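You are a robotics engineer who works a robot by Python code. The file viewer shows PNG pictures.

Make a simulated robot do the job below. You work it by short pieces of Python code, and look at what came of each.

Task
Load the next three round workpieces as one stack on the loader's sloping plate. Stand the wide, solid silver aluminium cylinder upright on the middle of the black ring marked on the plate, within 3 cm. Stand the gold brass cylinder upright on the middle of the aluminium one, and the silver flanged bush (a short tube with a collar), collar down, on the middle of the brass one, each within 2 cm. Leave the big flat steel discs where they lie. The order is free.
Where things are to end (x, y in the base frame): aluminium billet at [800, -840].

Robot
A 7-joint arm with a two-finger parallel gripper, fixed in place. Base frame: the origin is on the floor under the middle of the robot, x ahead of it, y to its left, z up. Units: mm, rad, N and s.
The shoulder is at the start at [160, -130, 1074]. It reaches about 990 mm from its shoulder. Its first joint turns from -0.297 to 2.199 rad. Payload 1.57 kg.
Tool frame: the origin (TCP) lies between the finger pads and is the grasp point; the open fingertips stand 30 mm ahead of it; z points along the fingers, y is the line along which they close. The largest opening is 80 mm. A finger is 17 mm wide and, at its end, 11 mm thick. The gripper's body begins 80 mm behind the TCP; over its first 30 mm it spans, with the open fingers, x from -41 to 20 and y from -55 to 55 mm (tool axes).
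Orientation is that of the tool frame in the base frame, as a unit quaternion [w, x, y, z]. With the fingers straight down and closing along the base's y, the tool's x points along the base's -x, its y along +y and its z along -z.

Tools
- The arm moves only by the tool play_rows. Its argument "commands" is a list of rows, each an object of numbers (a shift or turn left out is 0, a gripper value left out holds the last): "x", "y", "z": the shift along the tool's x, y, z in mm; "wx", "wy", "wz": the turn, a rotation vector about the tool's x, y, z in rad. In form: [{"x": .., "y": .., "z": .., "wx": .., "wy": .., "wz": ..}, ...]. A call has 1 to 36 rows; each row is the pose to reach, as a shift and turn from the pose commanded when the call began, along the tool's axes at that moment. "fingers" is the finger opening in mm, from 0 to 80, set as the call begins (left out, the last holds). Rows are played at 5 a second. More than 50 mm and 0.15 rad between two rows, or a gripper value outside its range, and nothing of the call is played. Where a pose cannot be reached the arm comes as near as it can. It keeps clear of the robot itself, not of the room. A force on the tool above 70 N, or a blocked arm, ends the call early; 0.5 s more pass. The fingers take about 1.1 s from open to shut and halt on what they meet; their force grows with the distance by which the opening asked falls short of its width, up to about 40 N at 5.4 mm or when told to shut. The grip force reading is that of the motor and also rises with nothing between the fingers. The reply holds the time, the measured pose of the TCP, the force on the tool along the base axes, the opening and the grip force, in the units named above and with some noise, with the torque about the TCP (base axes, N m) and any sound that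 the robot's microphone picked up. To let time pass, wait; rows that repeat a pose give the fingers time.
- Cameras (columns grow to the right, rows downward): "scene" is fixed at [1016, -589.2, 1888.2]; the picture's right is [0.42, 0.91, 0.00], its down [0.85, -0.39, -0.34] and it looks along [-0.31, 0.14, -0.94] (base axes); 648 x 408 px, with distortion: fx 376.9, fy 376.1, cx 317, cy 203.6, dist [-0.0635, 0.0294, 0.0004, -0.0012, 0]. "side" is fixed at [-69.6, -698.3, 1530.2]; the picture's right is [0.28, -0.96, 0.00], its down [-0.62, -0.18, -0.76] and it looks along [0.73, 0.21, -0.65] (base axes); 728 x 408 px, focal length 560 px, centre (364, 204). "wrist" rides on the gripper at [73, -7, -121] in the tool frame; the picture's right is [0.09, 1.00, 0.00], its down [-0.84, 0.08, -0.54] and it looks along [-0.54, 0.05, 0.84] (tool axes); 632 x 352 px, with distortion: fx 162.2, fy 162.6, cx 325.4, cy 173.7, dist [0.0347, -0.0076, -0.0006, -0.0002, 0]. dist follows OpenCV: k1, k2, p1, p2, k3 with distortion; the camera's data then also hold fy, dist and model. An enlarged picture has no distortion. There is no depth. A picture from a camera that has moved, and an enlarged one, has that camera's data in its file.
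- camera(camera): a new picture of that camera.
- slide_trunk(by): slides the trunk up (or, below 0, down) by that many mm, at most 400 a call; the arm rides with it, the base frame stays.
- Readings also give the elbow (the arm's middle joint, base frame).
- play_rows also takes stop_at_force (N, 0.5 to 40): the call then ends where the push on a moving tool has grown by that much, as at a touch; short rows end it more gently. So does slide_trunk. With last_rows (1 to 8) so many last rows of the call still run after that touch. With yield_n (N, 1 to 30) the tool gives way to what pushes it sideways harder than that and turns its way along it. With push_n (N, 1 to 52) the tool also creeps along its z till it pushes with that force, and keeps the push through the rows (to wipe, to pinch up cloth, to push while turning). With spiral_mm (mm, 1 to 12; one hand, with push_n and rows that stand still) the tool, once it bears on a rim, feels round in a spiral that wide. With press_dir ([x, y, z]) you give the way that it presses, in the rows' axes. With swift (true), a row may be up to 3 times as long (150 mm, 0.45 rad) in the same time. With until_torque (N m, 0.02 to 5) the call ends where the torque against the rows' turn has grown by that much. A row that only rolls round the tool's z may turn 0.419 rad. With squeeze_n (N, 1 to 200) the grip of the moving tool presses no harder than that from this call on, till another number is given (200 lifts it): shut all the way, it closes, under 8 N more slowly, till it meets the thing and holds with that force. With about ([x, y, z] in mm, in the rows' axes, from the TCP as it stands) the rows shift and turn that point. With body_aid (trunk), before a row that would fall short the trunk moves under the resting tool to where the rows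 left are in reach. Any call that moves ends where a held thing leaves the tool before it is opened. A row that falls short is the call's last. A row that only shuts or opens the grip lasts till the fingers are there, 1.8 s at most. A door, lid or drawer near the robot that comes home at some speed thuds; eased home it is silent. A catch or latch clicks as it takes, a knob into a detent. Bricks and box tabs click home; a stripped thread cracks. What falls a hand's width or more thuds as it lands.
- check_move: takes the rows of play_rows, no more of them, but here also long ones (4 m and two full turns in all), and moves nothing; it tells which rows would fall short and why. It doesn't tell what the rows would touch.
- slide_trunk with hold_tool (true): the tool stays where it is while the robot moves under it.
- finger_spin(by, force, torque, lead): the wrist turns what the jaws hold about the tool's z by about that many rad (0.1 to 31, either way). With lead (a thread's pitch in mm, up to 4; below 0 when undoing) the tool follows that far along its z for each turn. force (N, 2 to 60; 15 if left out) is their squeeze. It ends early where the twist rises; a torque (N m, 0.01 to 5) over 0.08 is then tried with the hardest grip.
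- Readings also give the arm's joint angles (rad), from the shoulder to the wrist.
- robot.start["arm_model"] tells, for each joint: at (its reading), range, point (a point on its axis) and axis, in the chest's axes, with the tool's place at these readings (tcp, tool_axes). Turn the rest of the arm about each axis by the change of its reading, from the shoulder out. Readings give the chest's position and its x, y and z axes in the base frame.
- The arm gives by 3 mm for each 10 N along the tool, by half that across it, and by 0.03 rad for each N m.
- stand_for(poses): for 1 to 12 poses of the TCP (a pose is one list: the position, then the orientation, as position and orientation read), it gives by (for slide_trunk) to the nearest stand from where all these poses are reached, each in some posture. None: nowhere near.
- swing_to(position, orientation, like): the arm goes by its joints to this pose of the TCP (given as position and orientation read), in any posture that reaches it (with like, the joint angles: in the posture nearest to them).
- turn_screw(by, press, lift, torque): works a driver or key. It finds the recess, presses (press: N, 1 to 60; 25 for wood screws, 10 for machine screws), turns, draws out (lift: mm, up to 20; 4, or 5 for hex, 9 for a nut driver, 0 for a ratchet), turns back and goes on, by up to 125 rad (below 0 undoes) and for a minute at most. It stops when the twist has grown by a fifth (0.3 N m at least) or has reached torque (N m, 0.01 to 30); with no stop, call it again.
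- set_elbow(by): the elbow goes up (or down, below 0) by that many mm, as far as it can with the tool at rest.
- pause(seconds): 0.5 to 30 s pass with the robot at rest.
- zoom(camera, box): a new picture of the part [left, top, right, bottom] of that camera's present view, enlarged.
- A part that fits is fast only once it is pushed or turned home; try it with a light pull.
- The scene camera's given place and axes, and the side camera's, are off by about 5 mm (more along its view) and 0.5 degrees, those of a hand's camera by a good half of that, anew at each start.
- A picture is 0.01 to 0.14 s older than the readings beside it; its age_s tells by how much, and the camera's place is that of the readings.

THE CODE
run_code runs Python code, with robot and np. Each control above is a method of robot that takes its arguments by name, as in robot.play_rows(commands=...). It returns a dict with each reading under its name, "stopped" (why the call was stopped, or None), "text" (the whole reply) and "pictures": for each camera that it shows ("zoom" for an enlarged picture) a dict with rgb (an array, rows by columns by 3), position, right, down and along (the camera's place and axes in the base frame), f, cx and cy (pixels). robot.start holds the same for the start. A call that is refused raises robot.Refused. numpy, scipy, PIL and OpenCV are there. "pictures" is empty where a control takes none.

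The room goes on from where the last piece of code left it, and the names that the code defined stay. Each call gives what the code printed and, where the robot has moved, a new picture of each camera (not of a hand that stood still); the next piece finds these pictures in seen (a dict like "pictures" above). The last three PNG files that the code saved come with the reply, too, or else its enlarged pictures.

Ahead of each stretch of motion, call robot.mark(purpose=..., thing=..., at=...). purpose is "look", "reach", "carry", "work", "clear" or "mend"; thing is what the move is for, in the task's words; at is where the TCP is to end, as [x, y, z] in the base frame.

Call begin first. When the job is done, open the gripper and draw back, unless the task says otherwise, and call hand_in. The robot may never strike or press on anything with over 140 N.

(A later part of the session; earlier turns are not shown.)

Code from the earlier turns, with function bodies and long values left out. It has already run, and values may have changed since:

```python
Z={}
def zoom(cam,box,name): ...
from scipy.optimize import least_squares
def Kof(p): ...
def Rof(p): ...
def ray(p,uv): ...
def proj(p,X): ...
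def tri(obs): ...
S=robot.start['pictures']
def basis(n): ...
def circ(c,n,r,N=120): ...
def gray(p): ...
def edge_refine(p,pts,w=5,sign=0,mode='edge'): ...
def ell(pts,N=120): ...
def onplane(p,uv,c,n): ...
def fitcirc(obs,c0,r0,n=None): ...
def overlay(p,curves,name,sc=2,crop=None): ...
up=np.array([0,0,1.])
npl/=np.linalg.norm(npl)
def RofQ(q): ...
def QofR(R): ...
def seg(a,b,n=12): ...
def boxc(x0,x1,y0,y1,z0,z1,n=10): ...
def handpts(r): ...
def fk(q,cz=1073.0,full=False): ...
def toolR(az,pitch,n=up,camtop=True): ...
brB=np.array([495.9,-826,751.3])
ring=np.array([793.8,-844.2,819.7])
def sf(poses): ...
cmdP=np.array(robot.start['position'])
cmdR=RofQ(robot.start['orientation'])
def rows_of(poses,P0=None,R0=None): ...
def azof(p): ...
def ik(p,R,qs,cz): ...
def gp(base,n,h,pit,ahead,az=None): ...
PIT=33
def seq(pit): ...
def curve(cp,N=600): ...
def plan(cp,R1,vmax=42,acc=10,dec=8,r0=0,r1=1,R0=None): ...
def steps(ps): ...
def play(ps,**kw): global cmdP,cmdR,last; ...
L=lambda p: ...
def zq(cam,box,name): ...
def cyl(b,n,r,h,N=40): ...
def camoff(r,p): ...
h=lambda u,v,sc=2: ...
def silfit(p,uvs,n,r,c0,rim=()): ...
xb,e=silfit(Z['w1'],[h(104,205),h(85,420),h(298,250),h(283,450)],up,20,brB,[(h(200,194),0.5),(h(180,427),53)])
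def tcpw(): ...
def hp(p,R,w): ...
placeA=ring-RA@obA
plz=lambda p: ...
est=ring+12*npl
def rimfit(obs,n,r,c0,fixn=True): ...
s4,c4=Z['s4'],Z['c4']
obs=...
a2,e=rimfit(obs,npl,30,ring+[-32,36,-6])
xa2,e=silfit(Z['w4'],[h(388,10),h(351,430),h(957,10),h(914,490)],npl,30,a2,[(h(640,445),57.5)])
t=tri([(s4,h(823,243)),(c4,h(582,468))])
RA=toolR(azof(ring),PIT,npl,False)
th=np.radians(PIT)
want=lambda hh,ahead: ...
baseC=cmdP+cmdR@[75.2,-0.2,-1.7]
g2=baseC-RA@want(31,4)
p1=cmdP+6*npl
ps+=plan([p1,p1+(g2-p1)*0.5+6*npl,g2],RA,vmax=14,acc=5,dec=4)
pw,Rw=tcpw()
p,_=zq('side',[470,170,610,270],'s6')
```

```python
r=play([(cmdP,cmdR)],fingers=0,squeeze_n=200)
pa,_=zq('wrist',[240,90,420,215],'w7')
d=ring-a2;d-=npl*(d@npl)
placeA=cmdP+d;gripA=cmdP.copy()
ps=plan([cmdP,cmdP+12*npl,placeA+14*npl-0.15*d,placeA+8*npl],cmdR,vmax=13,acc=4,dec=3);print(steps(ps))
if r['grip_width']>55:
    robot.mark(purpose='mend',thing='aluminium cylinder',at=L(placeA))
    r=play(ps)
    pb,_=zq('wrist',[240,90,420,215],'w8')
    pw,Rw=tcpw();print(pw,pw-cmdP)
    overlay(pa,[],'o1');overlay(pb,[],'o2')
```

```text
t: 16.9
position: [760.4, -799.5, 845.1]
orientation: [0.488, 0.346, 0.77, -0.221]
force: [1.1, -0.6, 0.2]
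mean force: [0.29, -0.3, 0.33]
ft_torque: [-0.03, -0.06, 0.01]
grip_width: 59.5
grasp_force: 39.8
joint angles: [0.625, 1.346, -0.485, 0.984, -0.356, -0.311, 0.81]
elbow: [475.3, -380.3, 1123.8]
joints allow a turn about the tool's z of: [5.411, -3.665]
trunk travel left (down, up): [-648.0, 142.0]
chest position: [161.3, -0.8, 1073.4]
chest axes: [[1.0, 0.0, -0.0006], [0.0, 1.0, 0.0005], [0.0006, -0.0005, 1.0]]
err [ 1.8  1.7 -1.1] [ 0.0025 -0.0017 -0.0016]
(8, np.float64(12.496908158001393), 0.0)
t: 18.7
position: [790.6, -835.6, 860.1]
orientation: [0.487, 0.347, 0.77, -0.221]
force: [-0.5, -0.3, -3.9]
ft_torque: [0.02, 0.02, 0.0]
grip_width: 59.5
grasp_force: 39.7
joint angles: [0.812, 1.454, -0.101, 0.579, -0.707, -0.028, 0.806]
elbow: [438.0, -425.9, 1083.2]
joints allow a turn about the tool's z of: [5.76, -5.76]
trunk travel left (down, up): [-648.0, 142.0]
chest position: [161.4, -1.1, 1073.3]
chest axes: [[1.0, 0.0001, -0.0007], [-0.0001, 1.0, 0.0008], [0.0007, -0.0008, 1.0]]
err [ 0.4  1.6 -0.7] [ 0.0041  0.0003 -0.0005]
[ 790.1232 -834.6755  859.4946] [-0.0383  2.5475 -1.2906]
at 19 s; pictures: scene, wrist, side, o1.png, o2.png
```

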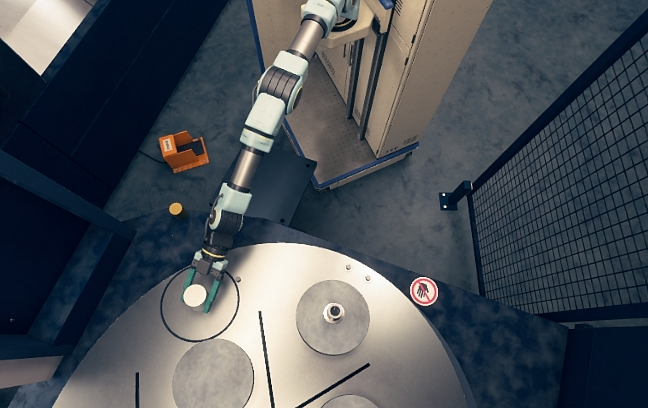

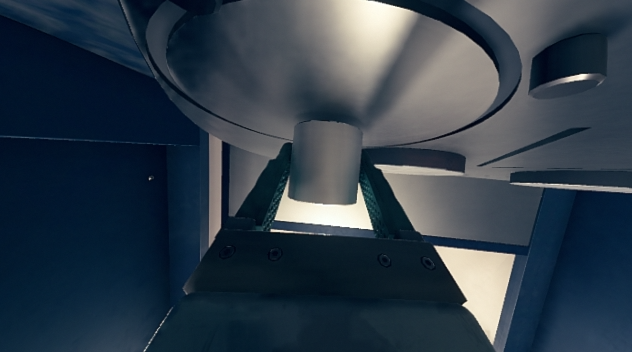

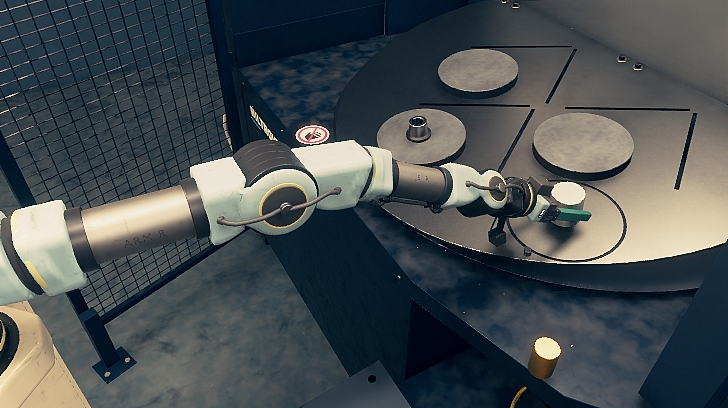

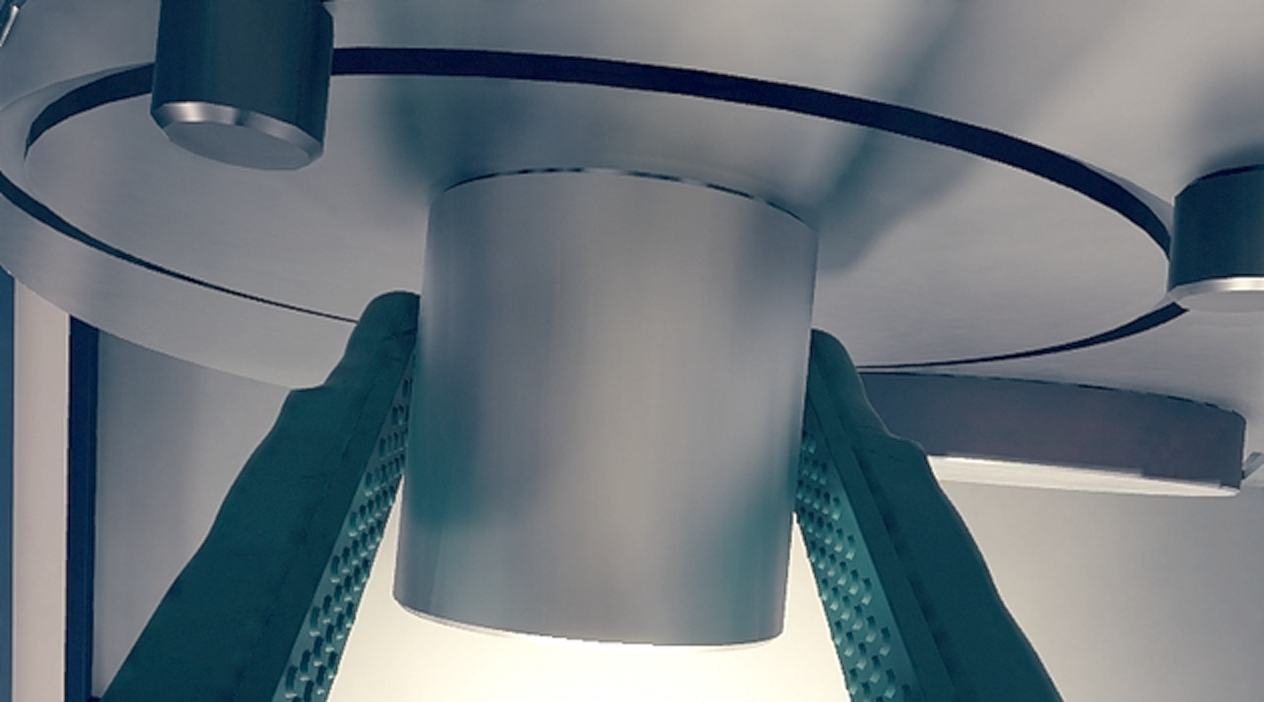

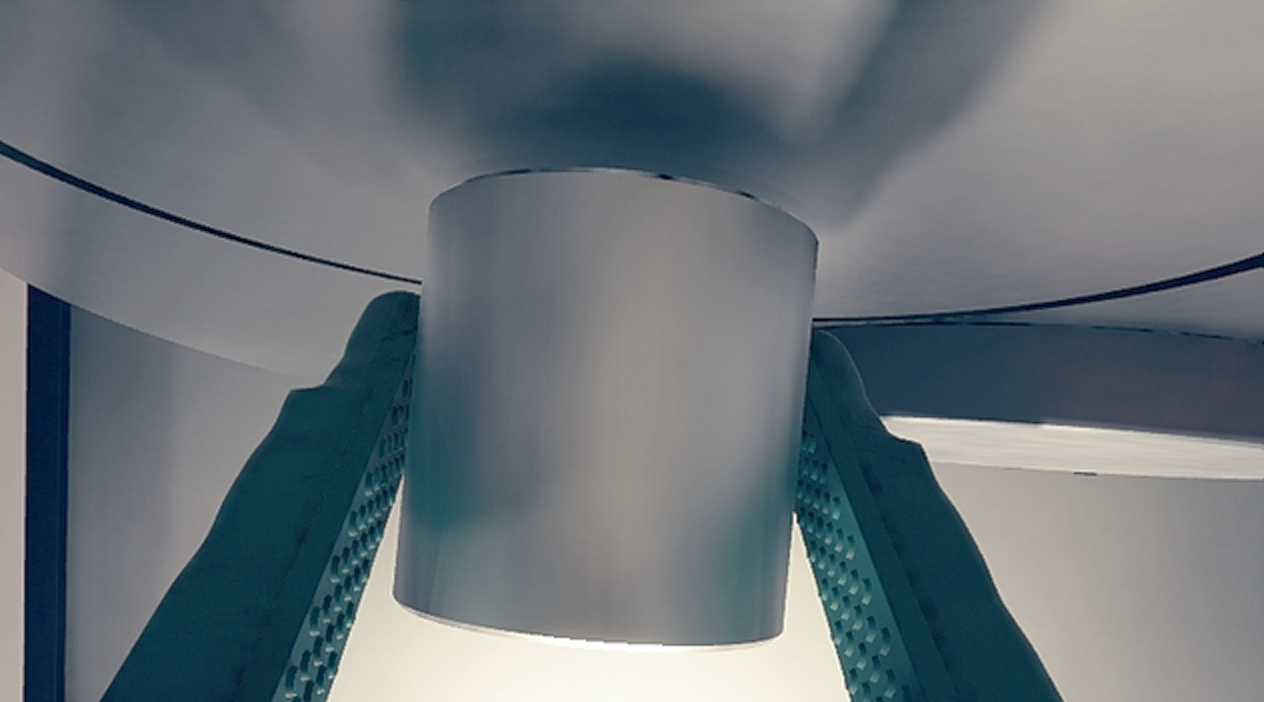

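```python
def topfit(c,r,n=None,sign=-1,w=6,tag='t'):
    o=[]
    for cam,hw in (('scene',54),('side',60)):
        u,v=proj(S[cam],c)[0];p,_=zq(cam,[int(u-hw),int(v-hw*.56),int(u+hw),int(v+hw*.56)],tag+cam)
        e=edge_refine(p,proj(p,circ(c,npl if n is None else n,r)),w*2,sign)
        e=edge_refine(p,ell(e),4,sign);o.append((p,e))
    return fitcirc(o,c,r,npl if n is None else n),fitcirc(o,c,r)
f1,f2=topfit(ring+67*npl,29.5);print(f1,f2)
tc=f1[0][:3];hh=(tc-ring)@npl;lat=tc-ring-hh*npl;print('height of top',hh,'off middle',lat)
overlay(Z['tscene'],[circ(tc,npl,f1[0][3],40)],'o1');overlay(Z['tside'],[circ(tc,npl,f1[0][3],40)],'o2')
if np.linalg.norm(lat)<6:
    robot.mark(purpose='carry',thing='aluminium cylinder',at=L(placeA))
    r=play([(cmdP-k*npl,cmdR) for k in (2.5,4.5,6,7,8,9,10,11,12,13)],stop_at_force=4)
    pw,Rw=tcpw();print(pw,pw-cmdP)
    p,_=zq('wrist',[240,90,420,215],'w9');overlay(p,[],'o3')
```

```text
(array([ 786.7492, -836.0808,  885.4595,   29.1094]), np.float64(0.13308261325807358)) (array([ 786.6615, -836.2193,  885.1193,   29.1746,   -0.1106,    0.0871]), np.float64(0.14089533796925835))
height of top 66.60736819035154 off middle [-1.1301  1.4393 -0.247 ]
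t: 20.7
position: [792.1, -837.8, 852.1]
orientation: [0.488, 0.347, 0.77, -0.221]
force: [0.4, 0.9, -1.4]
ft_torque: [-0.05, -0.03, 0.05]
grip_width: 59.5
grasp_force: 39.8
joint angles: [0.827, 1.485, -0.052, 0.532, -0.733, -0.01, 0.784]
elbow: [430.3, -427.8, 1067.1]
joints allow a turn about the tool's z of: [5.76, -5.76]
trunk travel left (down, up): [-648.0, 142.0]
chest position: [161.3, -1.0, 1073.3]
chest axes: [[1.0, 0.0, -0.0006], [0.0, 1.0, 0.0006], [0.0006, -0.0006, 1.0]]
stopped in row 7: the force on the tool changed by as much as was asked; the commanded pose now lies on the row's line, as far along as the tool got
STOPPED stopped in row 7: the force on the tool changed by as much as was asked; the commanded pose now lies on the row's line, as far along as the tool got
err [0.8 0.7 4.2] [ 0.0034 -0.0013 -0.0001]
[ 790.9071 -836.6775  852.9733] [-1.1929  1.1225  0.8733]
at 21 s; pictures: scene, wrist, side, o1.png, o2.png, o3.png
```

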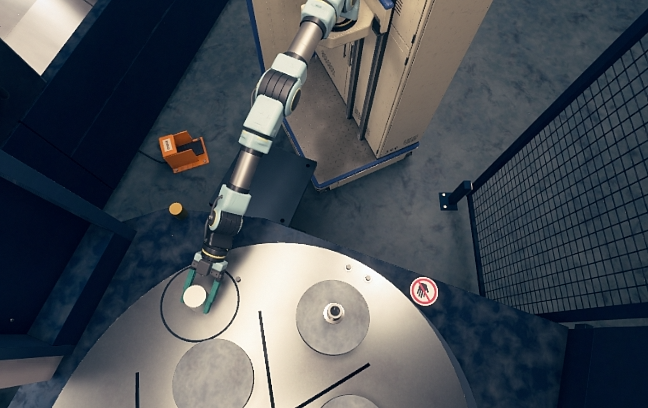

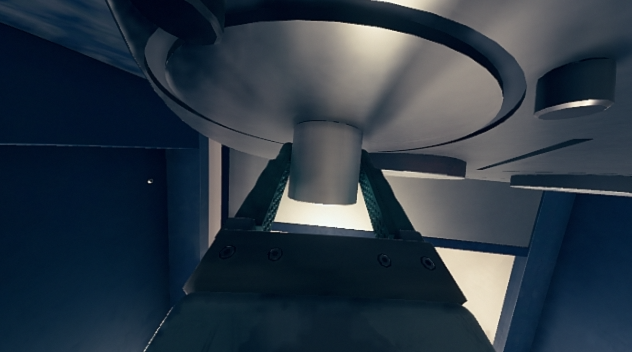

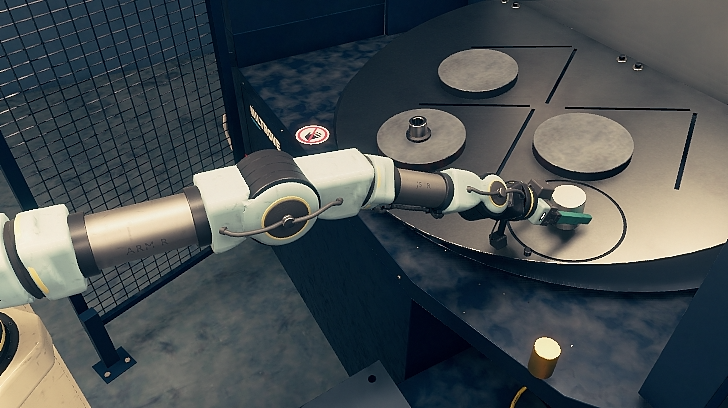

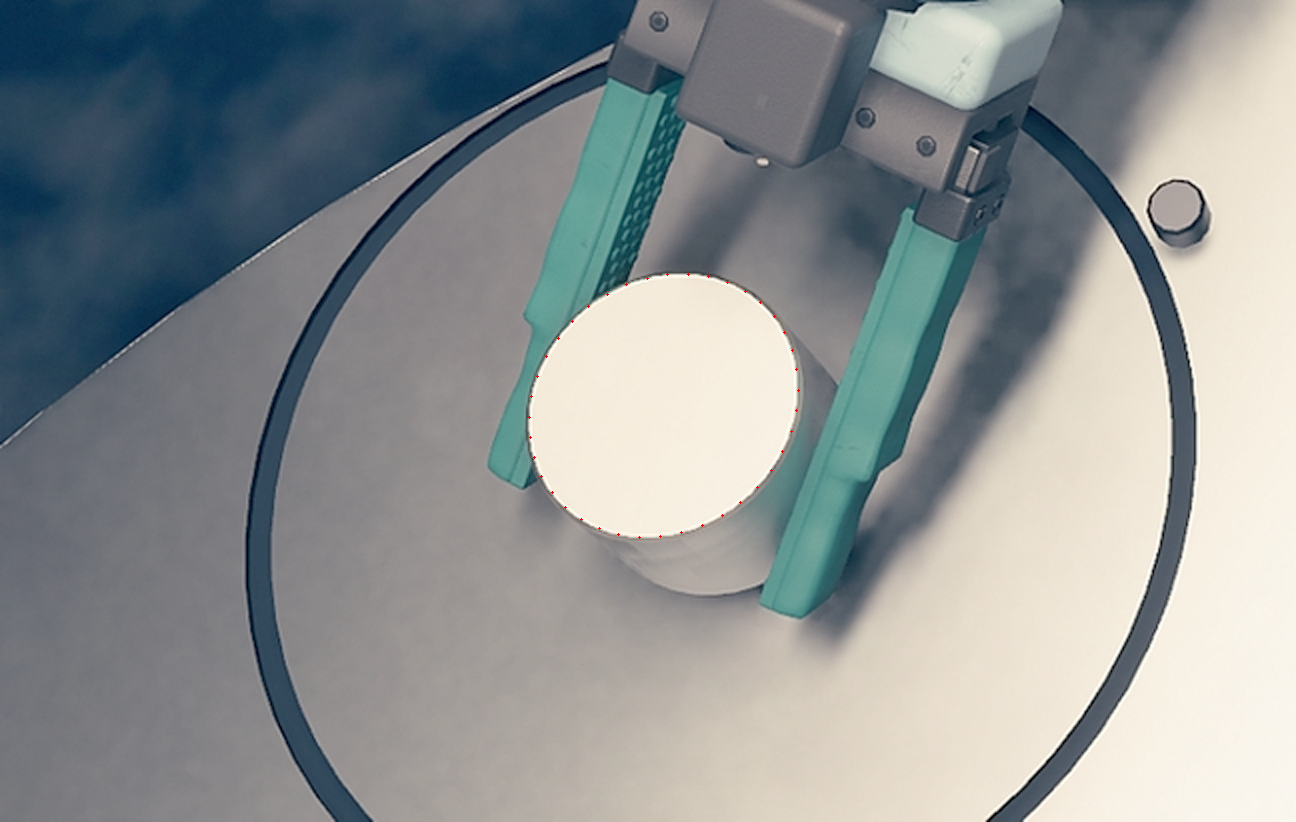

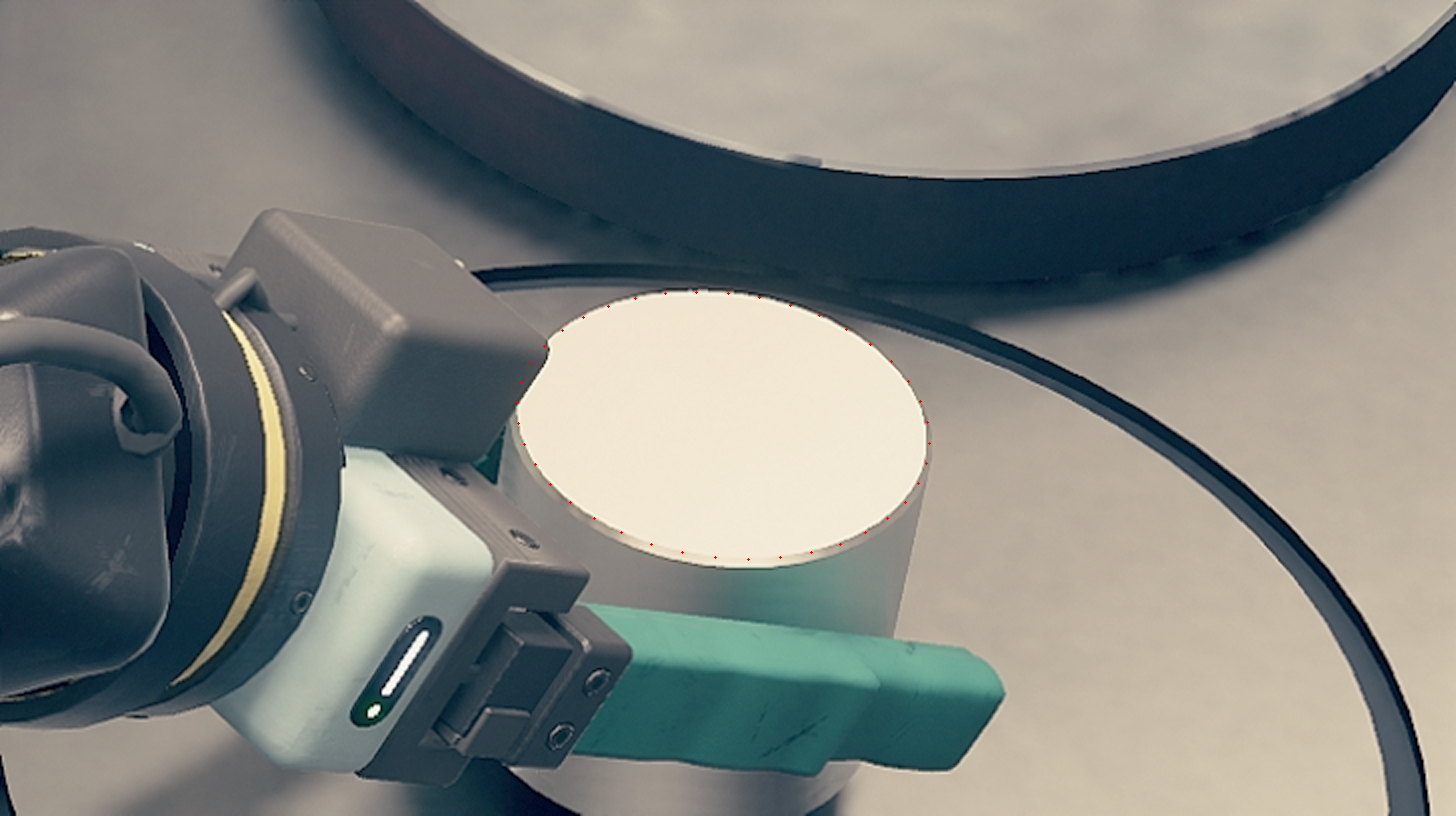

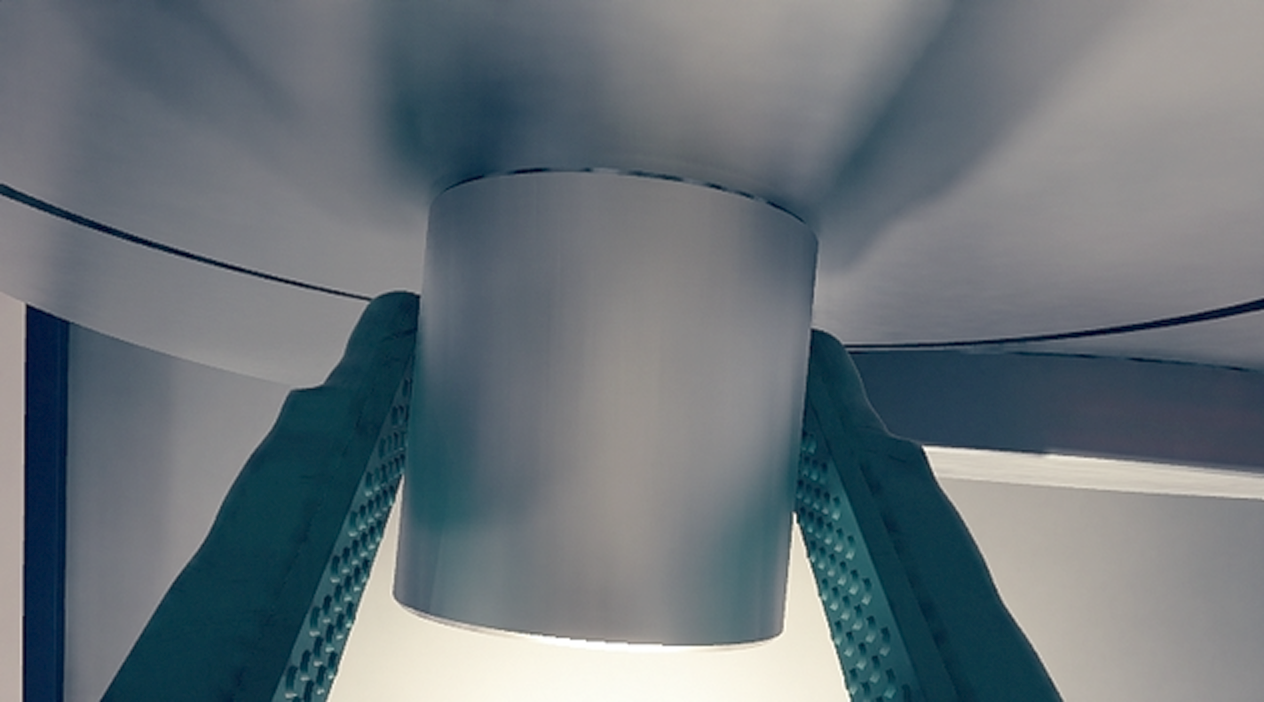

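```python
cmdP=placeA+0.5*npl;cmdR=RA
gB=gp(xb+[-0.5,-1.8,1.0],up,31,PIT,3);zB=gB[1][:,2];preB=gB[0]-55*zB
zz=RA[:,2]
ps=plan([cmdP,cmdP-70*zz+4*npl,cmdP-150*zz+6*npl,preB-105*zB+np.array([35,10,0]),preB],gB[1],vmax=40,acc=8,dec=7,r0=0.22,r1=0.85)
HP=np.vstack([boxc(-8.5,8.5,40,55,-80,30,23),boxc(-8.5,8.5,-55,-40,-80,30,23),boxc(-41,20,-55,55,-110,-80),boxc(60,95,-23,9,-162,-130),[[82,-22,-117],[82,8,-117]]])
def dcyl(X,b,n,r,hh):
    a=(X-b)@n;rad=np.linalg.norm(X-b-np.outer(a,n),axis=1)-r;v=np.maximum(a-hh,-a)
    return np.where((rad<0)&(v<0),np.maximum(rad,v),np.hypot(np.maximum(rad,0),np.maximum(v,0))).min()
ok=True
for p,R in ps:
    X=HP@R.T+p;da,db=dcyl(X,ring,npl,30,60),dcyl(X,xb,up,20,55);dp=(X[:,2]-plz(X.T)).min()
    print(p.round(0),round(da),round(db),round(dp));ok&=min(da,db,dp)>7
c=robot.check_move(commands=rows_of(ps))['text'];print(steps(ps),c,ok)
if ok and c.startswith('every'):
    robot.mark(purpose='clear',thing='aluminium cylinder',at=L(cmdP-75*zz))
    r=play([(cmdP,cmdR)],fingers=80)
    robot.mark(purpose='reach',thing='brass cylinder',at=L(gB[0]))
    r=play(ps)
    pw,Rw=tcpw();print(pw,pw-cmdP,Rw.T@(xb-pw))
    p,_=zq('wrist',[240,85,420,190],'w10');overlay(p,cyl(xb,up,20,55)+hp(pw,Rw,80),'o1')
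    p,_=zq('side',[470,310,600,395],'s10');overlay(p,cyl(brB,up,20,54),'o2')
    p,_=zq('scene',[135,170,235,235],'c10');overlay(p,cyl(brB,up,20,54),'o3')
```

```text
[ 788. -835.  855.] 8 172 14
[ 781. -827.  861.] 8 172 21
[ 769. -814.  870.] 8 172 32
[ 752. -796.  882.] 17 174 47
[ 726. -775.  894.] 40 170 64
[ 693. -755.  901.] 70 161 75
[ 656. -740.  901.] 100 136 80
[ 619. -728.  897.] 129 107 79
[ 581. -721.  890.] 159 83 75
[ 543. -719.  878.] 188 66 67
[ 510. -726.  862.] 214 56 52
[ 489. -741.  845.] 228 44 35
[ 480. -759.  831.] 233 33 20
[ 477. -773.  821.] 233 27 9
[ 477. -781.  815.] 231 25 2
[ 477. -785.  813.] 231 23 0
(16, np.float64(39.49619301311578), 0.0562083906377207) every row is in reach False
at 21 s; pictures: scene, wrist, side
```

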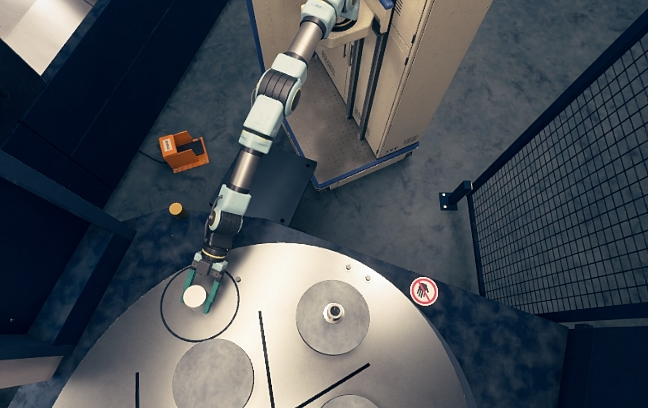

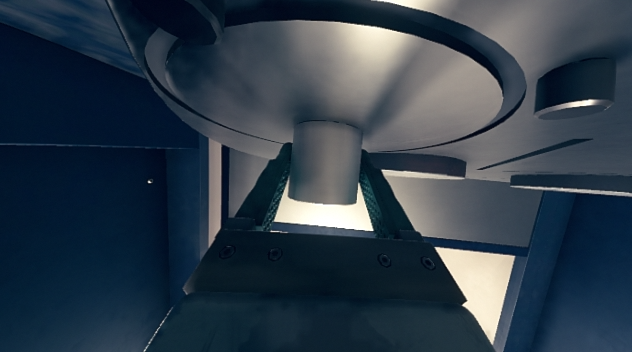

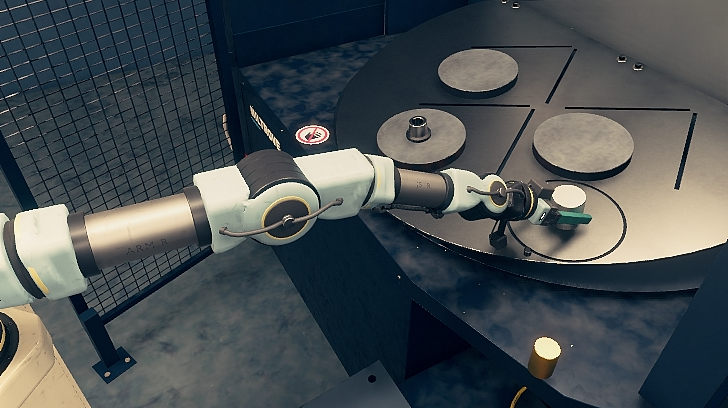

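```python
robot.mark(purpose='clear',thing='aluminium cylinder',at=L(cmdP))
r=play([(cmdP,cmdR)],fingers=80)
assert r['grip_width']>77
robot.mark(purpose='reach',thing='brass cylinder',at=L(gB[0]))
r=play(ps)
pw,Rw=tcpw();print(pw,pw-cmdP,Rw.T@(xb-pw))
p,_=zq('wrist',[240,85,420,190],'w10');overlay(p,cyl(xb,up,20,55)+hp(pw,Rw,80),'o1')
p,_=zq('side',[470,310,600,395],'s10');overlay(p,cyl(brB,up,20,54),'o2')
p,_=zq('scene',[135,170,235,235],'c10');overlay(p,cyl(brB,up,20,54),'o3')
f1,f2=topfit(ring+59*npl,29.2);print(f1,f2)
aluTop=f1[0][:3];hh=(aluTop-ring)@npl;print('height of top',hh,'off middle',aluTop-ring-hh*npl)
```

```text
t: 21.5
position: [792.5, -837.8, 852.2]
orientation: [0.488, 0.346, 0.77, -0.221]
force: [-0.6, -1.3, -0.2]
mean force: [-0.32, 0.1, -0.72]
ft_torque: [0.04, -0.02, 0.02]
grip_width: 80.0
grasp_force: 0.0
joint angles: [0.831, 1.487, -0.04, 0.527, -0.738, -0.005, 0.778]
elbow: [431.5, -430.9, 1069.1]
joints allow a turn about the tool's z of: [5.76, -5.76]
trunk travel left (down, up): [-648.0, 142.0]
chest position: [161.2, -0.9, 1073.4]
chest axes: [[1.0, 0.0, -0.0006], [0.0, 1.0, 0.0006], [0.0006, -0.0006, 1.0]]
err [ 1.7  0.2 -1.2] [ 0.0025 -0.0017 -0.0016]
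t: 25.1
position: [478.5, -783.9, 812.9]
orientation: [0.405, 0.467, 0.744, -0.254]
force: [0.4, 0.4, 0.0]
ft_torque: [-0.01, 0.02, 0.01]
grip_width: 80.0
grasp_force: 0.2
joint angles: [0.658, 1.155, -0.639, 1.728, -0.284, -0.672, 0.801]
elbow: [446.7, -381.6, 1205.1]
joints allow a turn about the tool's z of: [5.061, -2.793]
trunk travel left (down, up): [-648.0, 142.0]
chest position: [161.1, -0.8, 1073.5]
chest axes: [[1.0, -0.0001, -0.0005], [0.0001, 1.0, 0.0005], [0.0005, -0.0005, 1.0]]
err [1.6 0.6 0.1] [ 0.0012 -0.002   0.0012]
[ 478.8924 -781.7709  813.9689] [2.0306 2.7355 1.1732] [27.8052 -1.5845 76.189 ]
(array([ 787.0148, -838.6735,  878.4651,   29.1861]), np.float64(0.23393851831115597)) (array([ 786.8993, -838.7472,  878.0465,   29.2092,   -0.1208,    0.1048]), np.float64(0.2009156711855855))
height of top 59.39239243090506 off middle [-1.5057 -0.4297 -0.0916]
at 25 s; pictures: scene, wrist, side, o1.png, o2.png, o3.png
```

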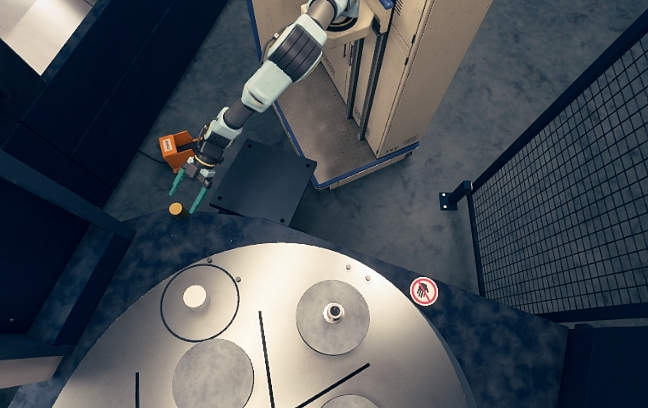

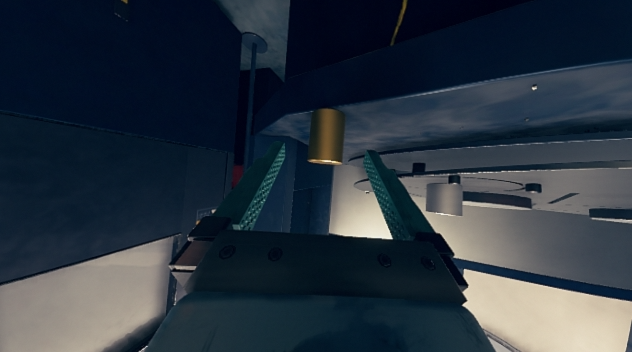

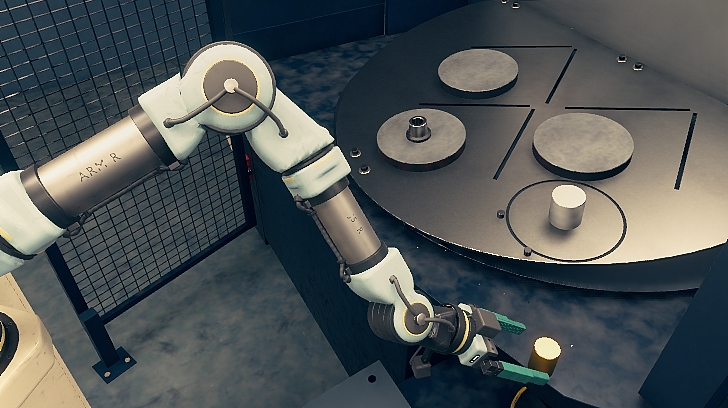

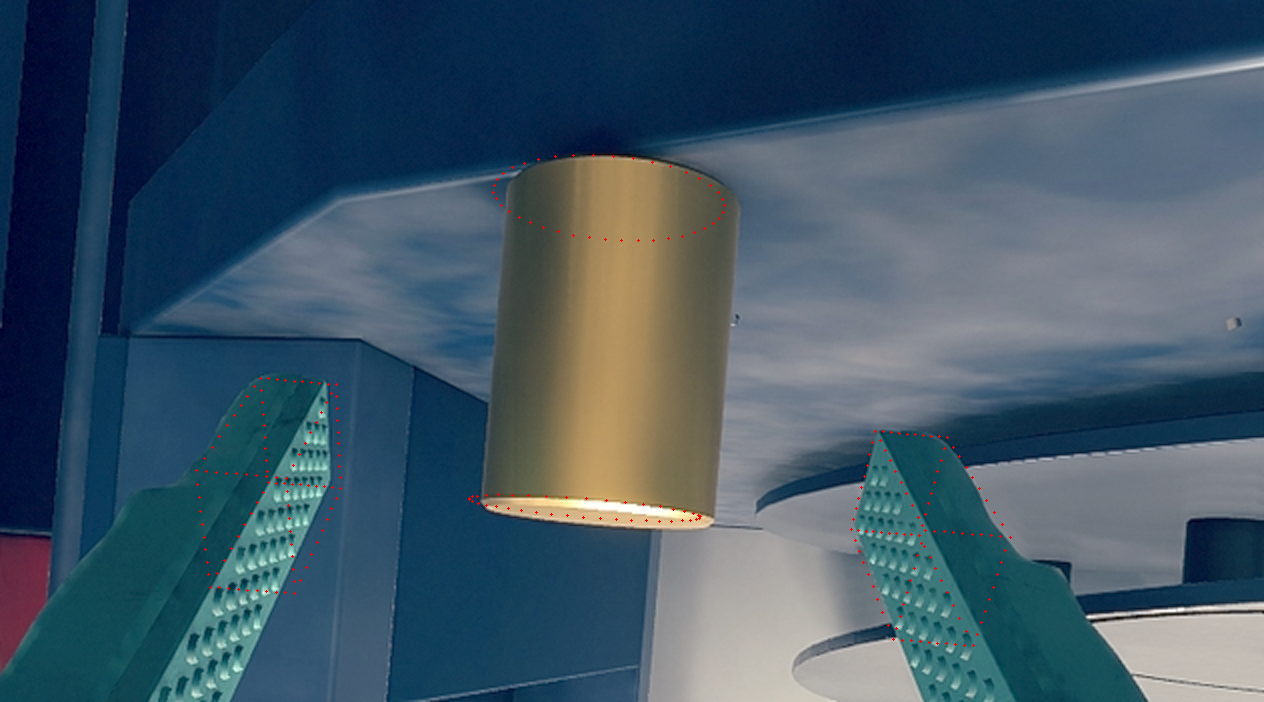

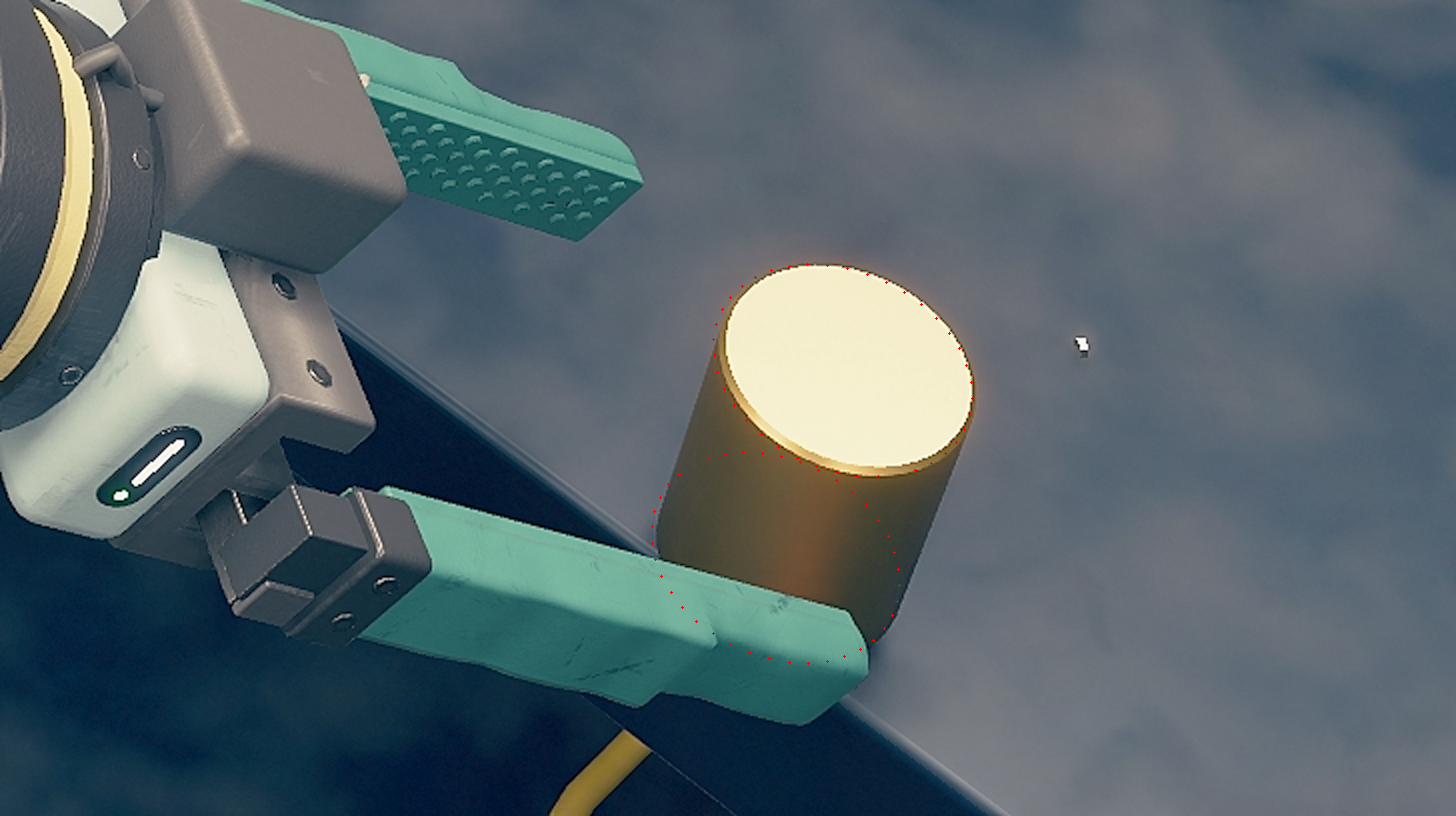

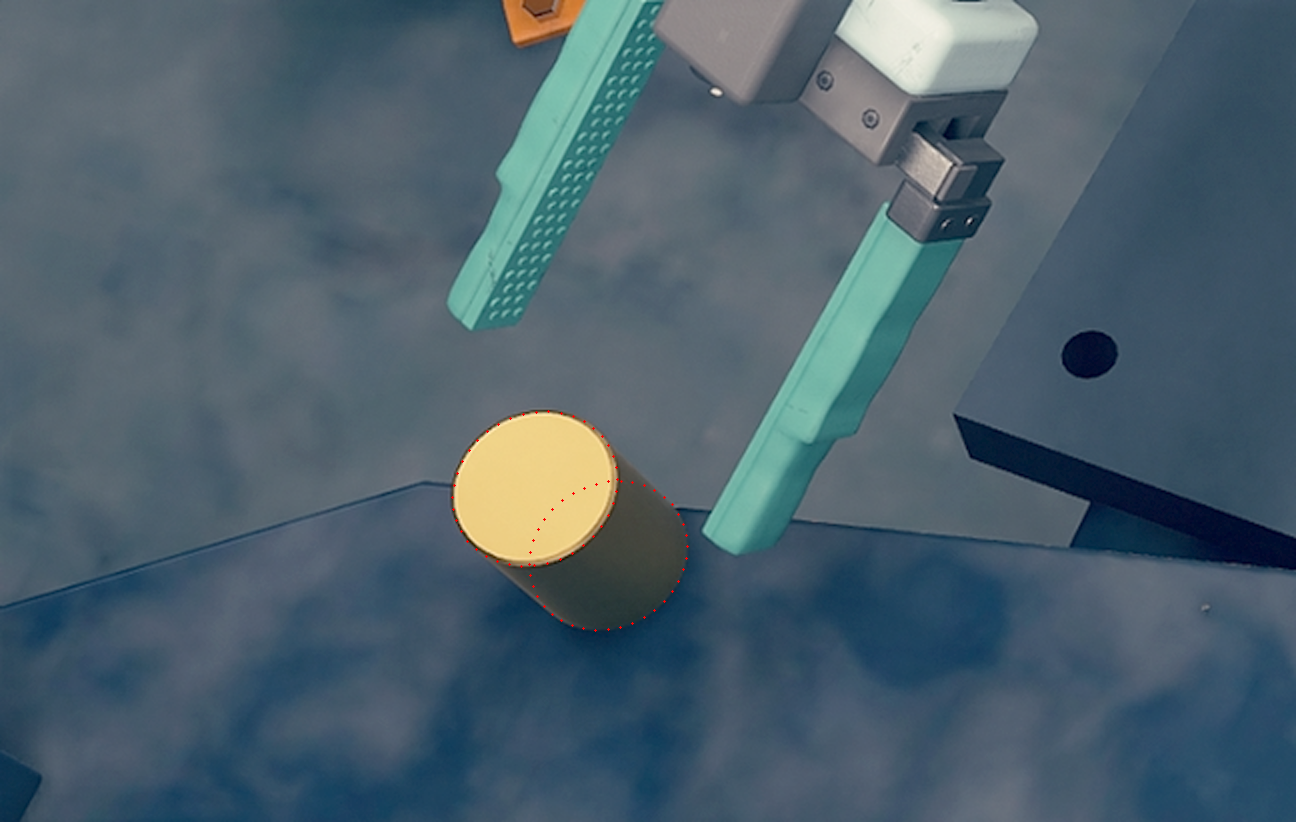

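```python
a=tri([(Z['s10'],h(643,182)),(Z['c10'],h(703,533))]);b=tri([(Z['s10'],h(848,611)),(Z['c10'],h(473,331))])
print(a,b,Rw.T@(a[0]-pw),Rw.T@(b[0]-pw))
tcp_fc=(a[0]+b[0])/2-Rw@[-8.5,0,30];m1=Rw.T@(brB-tcp_fc);print('fixed',m1,tcp_fc-cmdP)
xb2,e=silfit(Z['w10'],[h(506,200),h(482,495),h(739,215),h(713,515)],up,20,xb,[(h(620,155),0.3),(h(600,502),54)]);m2=Rw.T@(xb2-pw);print('wrist',m2,e)
print(want(31,2))
```

```text
(array([ 524.2, -792.7,  804.3]), array([0.4, 0.4])) (array([ 450.3, -827.9,  805.2]), array([0.6, 0.6])) [-7.927  36.1057 29.9875] [ -8.4958 -45.7492  29.277 ]
fixed [26.6258  1.0188 74.0835] [-2.5169  1.0663  1.1331]
wrist [27.7878  0.7195 75.0097] [-0.0894  0.0481  0.2052 -0.2537  0.0342  0.0386]
[25.9988  0.     18.8838]
at 25 s; pictures: none, as the robot has not moved
```

```python
tgt=cmdP+cmdR@[1.2,0.9,55.5]
ps=plan([cmdP,tgt],cmdR,vmax=20,acc=7,dec=4)
robot.mark(purpose='reach',thing='brass cylinder',at=L(tgt))
r=play(ps,fingers=60)
pw,Rw=tcpw();m=Rw.T@(xb2-pw);print(pw,pw-cmdP,m)
p,_=zq('wrist',[240,90,420,215],'w11');overlay(p,cyl(xb2,up,20,55),'o1')
if abs(m[1])<2.5 and abs(m[2]-19)<4:
    r=play([(cmdP,cmdR)],fingers=0)
    p,_=zq('wrist',[240,90,420,215],'w12');overlay(p,[],'o2')
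    p,_=zq('side',[470,310,600,395],'s12');overlay(p,cyl(brB,up,20,54),'o3')
```

```text
t: 27.0
position: [498.4, -824.8, 781.1]
orientation: [0.405, 0.467, 0.744, -0.254]
force: [-0.2, -0.3, -0.2]
ft_torque: [0.03, -0.03, 0.01]
grip_width: 59.9
grasp_force: 0.1
joint angles: [0.724, 1.262, -0.6, 1.513, -0.291, -0.581, 0.824]
elbow: [441.6, -406.8, 1166.7]
joints allow a turn about the tool's z of: [5.061, -2.618]
trunk travel left (down, up): [-648.0, 142.0]
chest position: [161.1, -0.9, 1073.5]
chest axes: [[1.0, 0.0, -0.0005], [0.0, 1.0, 0.0005], [0.0005, -0.0005, 1.0]]
err [ 0.7  0.6 -0.5] [ 0.0012 -0.002   0.0012]
[ 499.1135 -825.7136  781.0669] [ 1.4158 -0.3073 -0.4949] [26.4727  1.546  16.5261]
t: 27.7
position: [498.7, -824.3, 780.9]
orientation: [0.404, 0.469, 0.743, -0.255]
force: [-0.1, 0.7, 0.2]
mean force: [0.08, 0.34, -0.23]
ft_torque: [0.02, -0.01, 0.01]
grip_width: 39.5
grasp_force: 39.7
joint angles: [0.724, 1.262, -0.6, 1.513, -0.291, -0.578, 0.824]
elbow: [441.6, -406.8, 1166.7]
joints allow a turn about the tool's z of: [5.061, -2.618]
trunk travel left (down, up): [-648.0, 142.0]
chest position: [161.1, -0.8, 1073.5]
chest axes: [[1.0, 0.0, -0.0005], [0.0, 1.0, 0.0005], [0.0005, -0.0005, 1.0]]
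err [ 1.   1.1 -0.7] [ 0.0058 -0.0012  0.0038]
at 28 s; pictures: scene, wrist, side, o1.png, o2.png, o3.png
```

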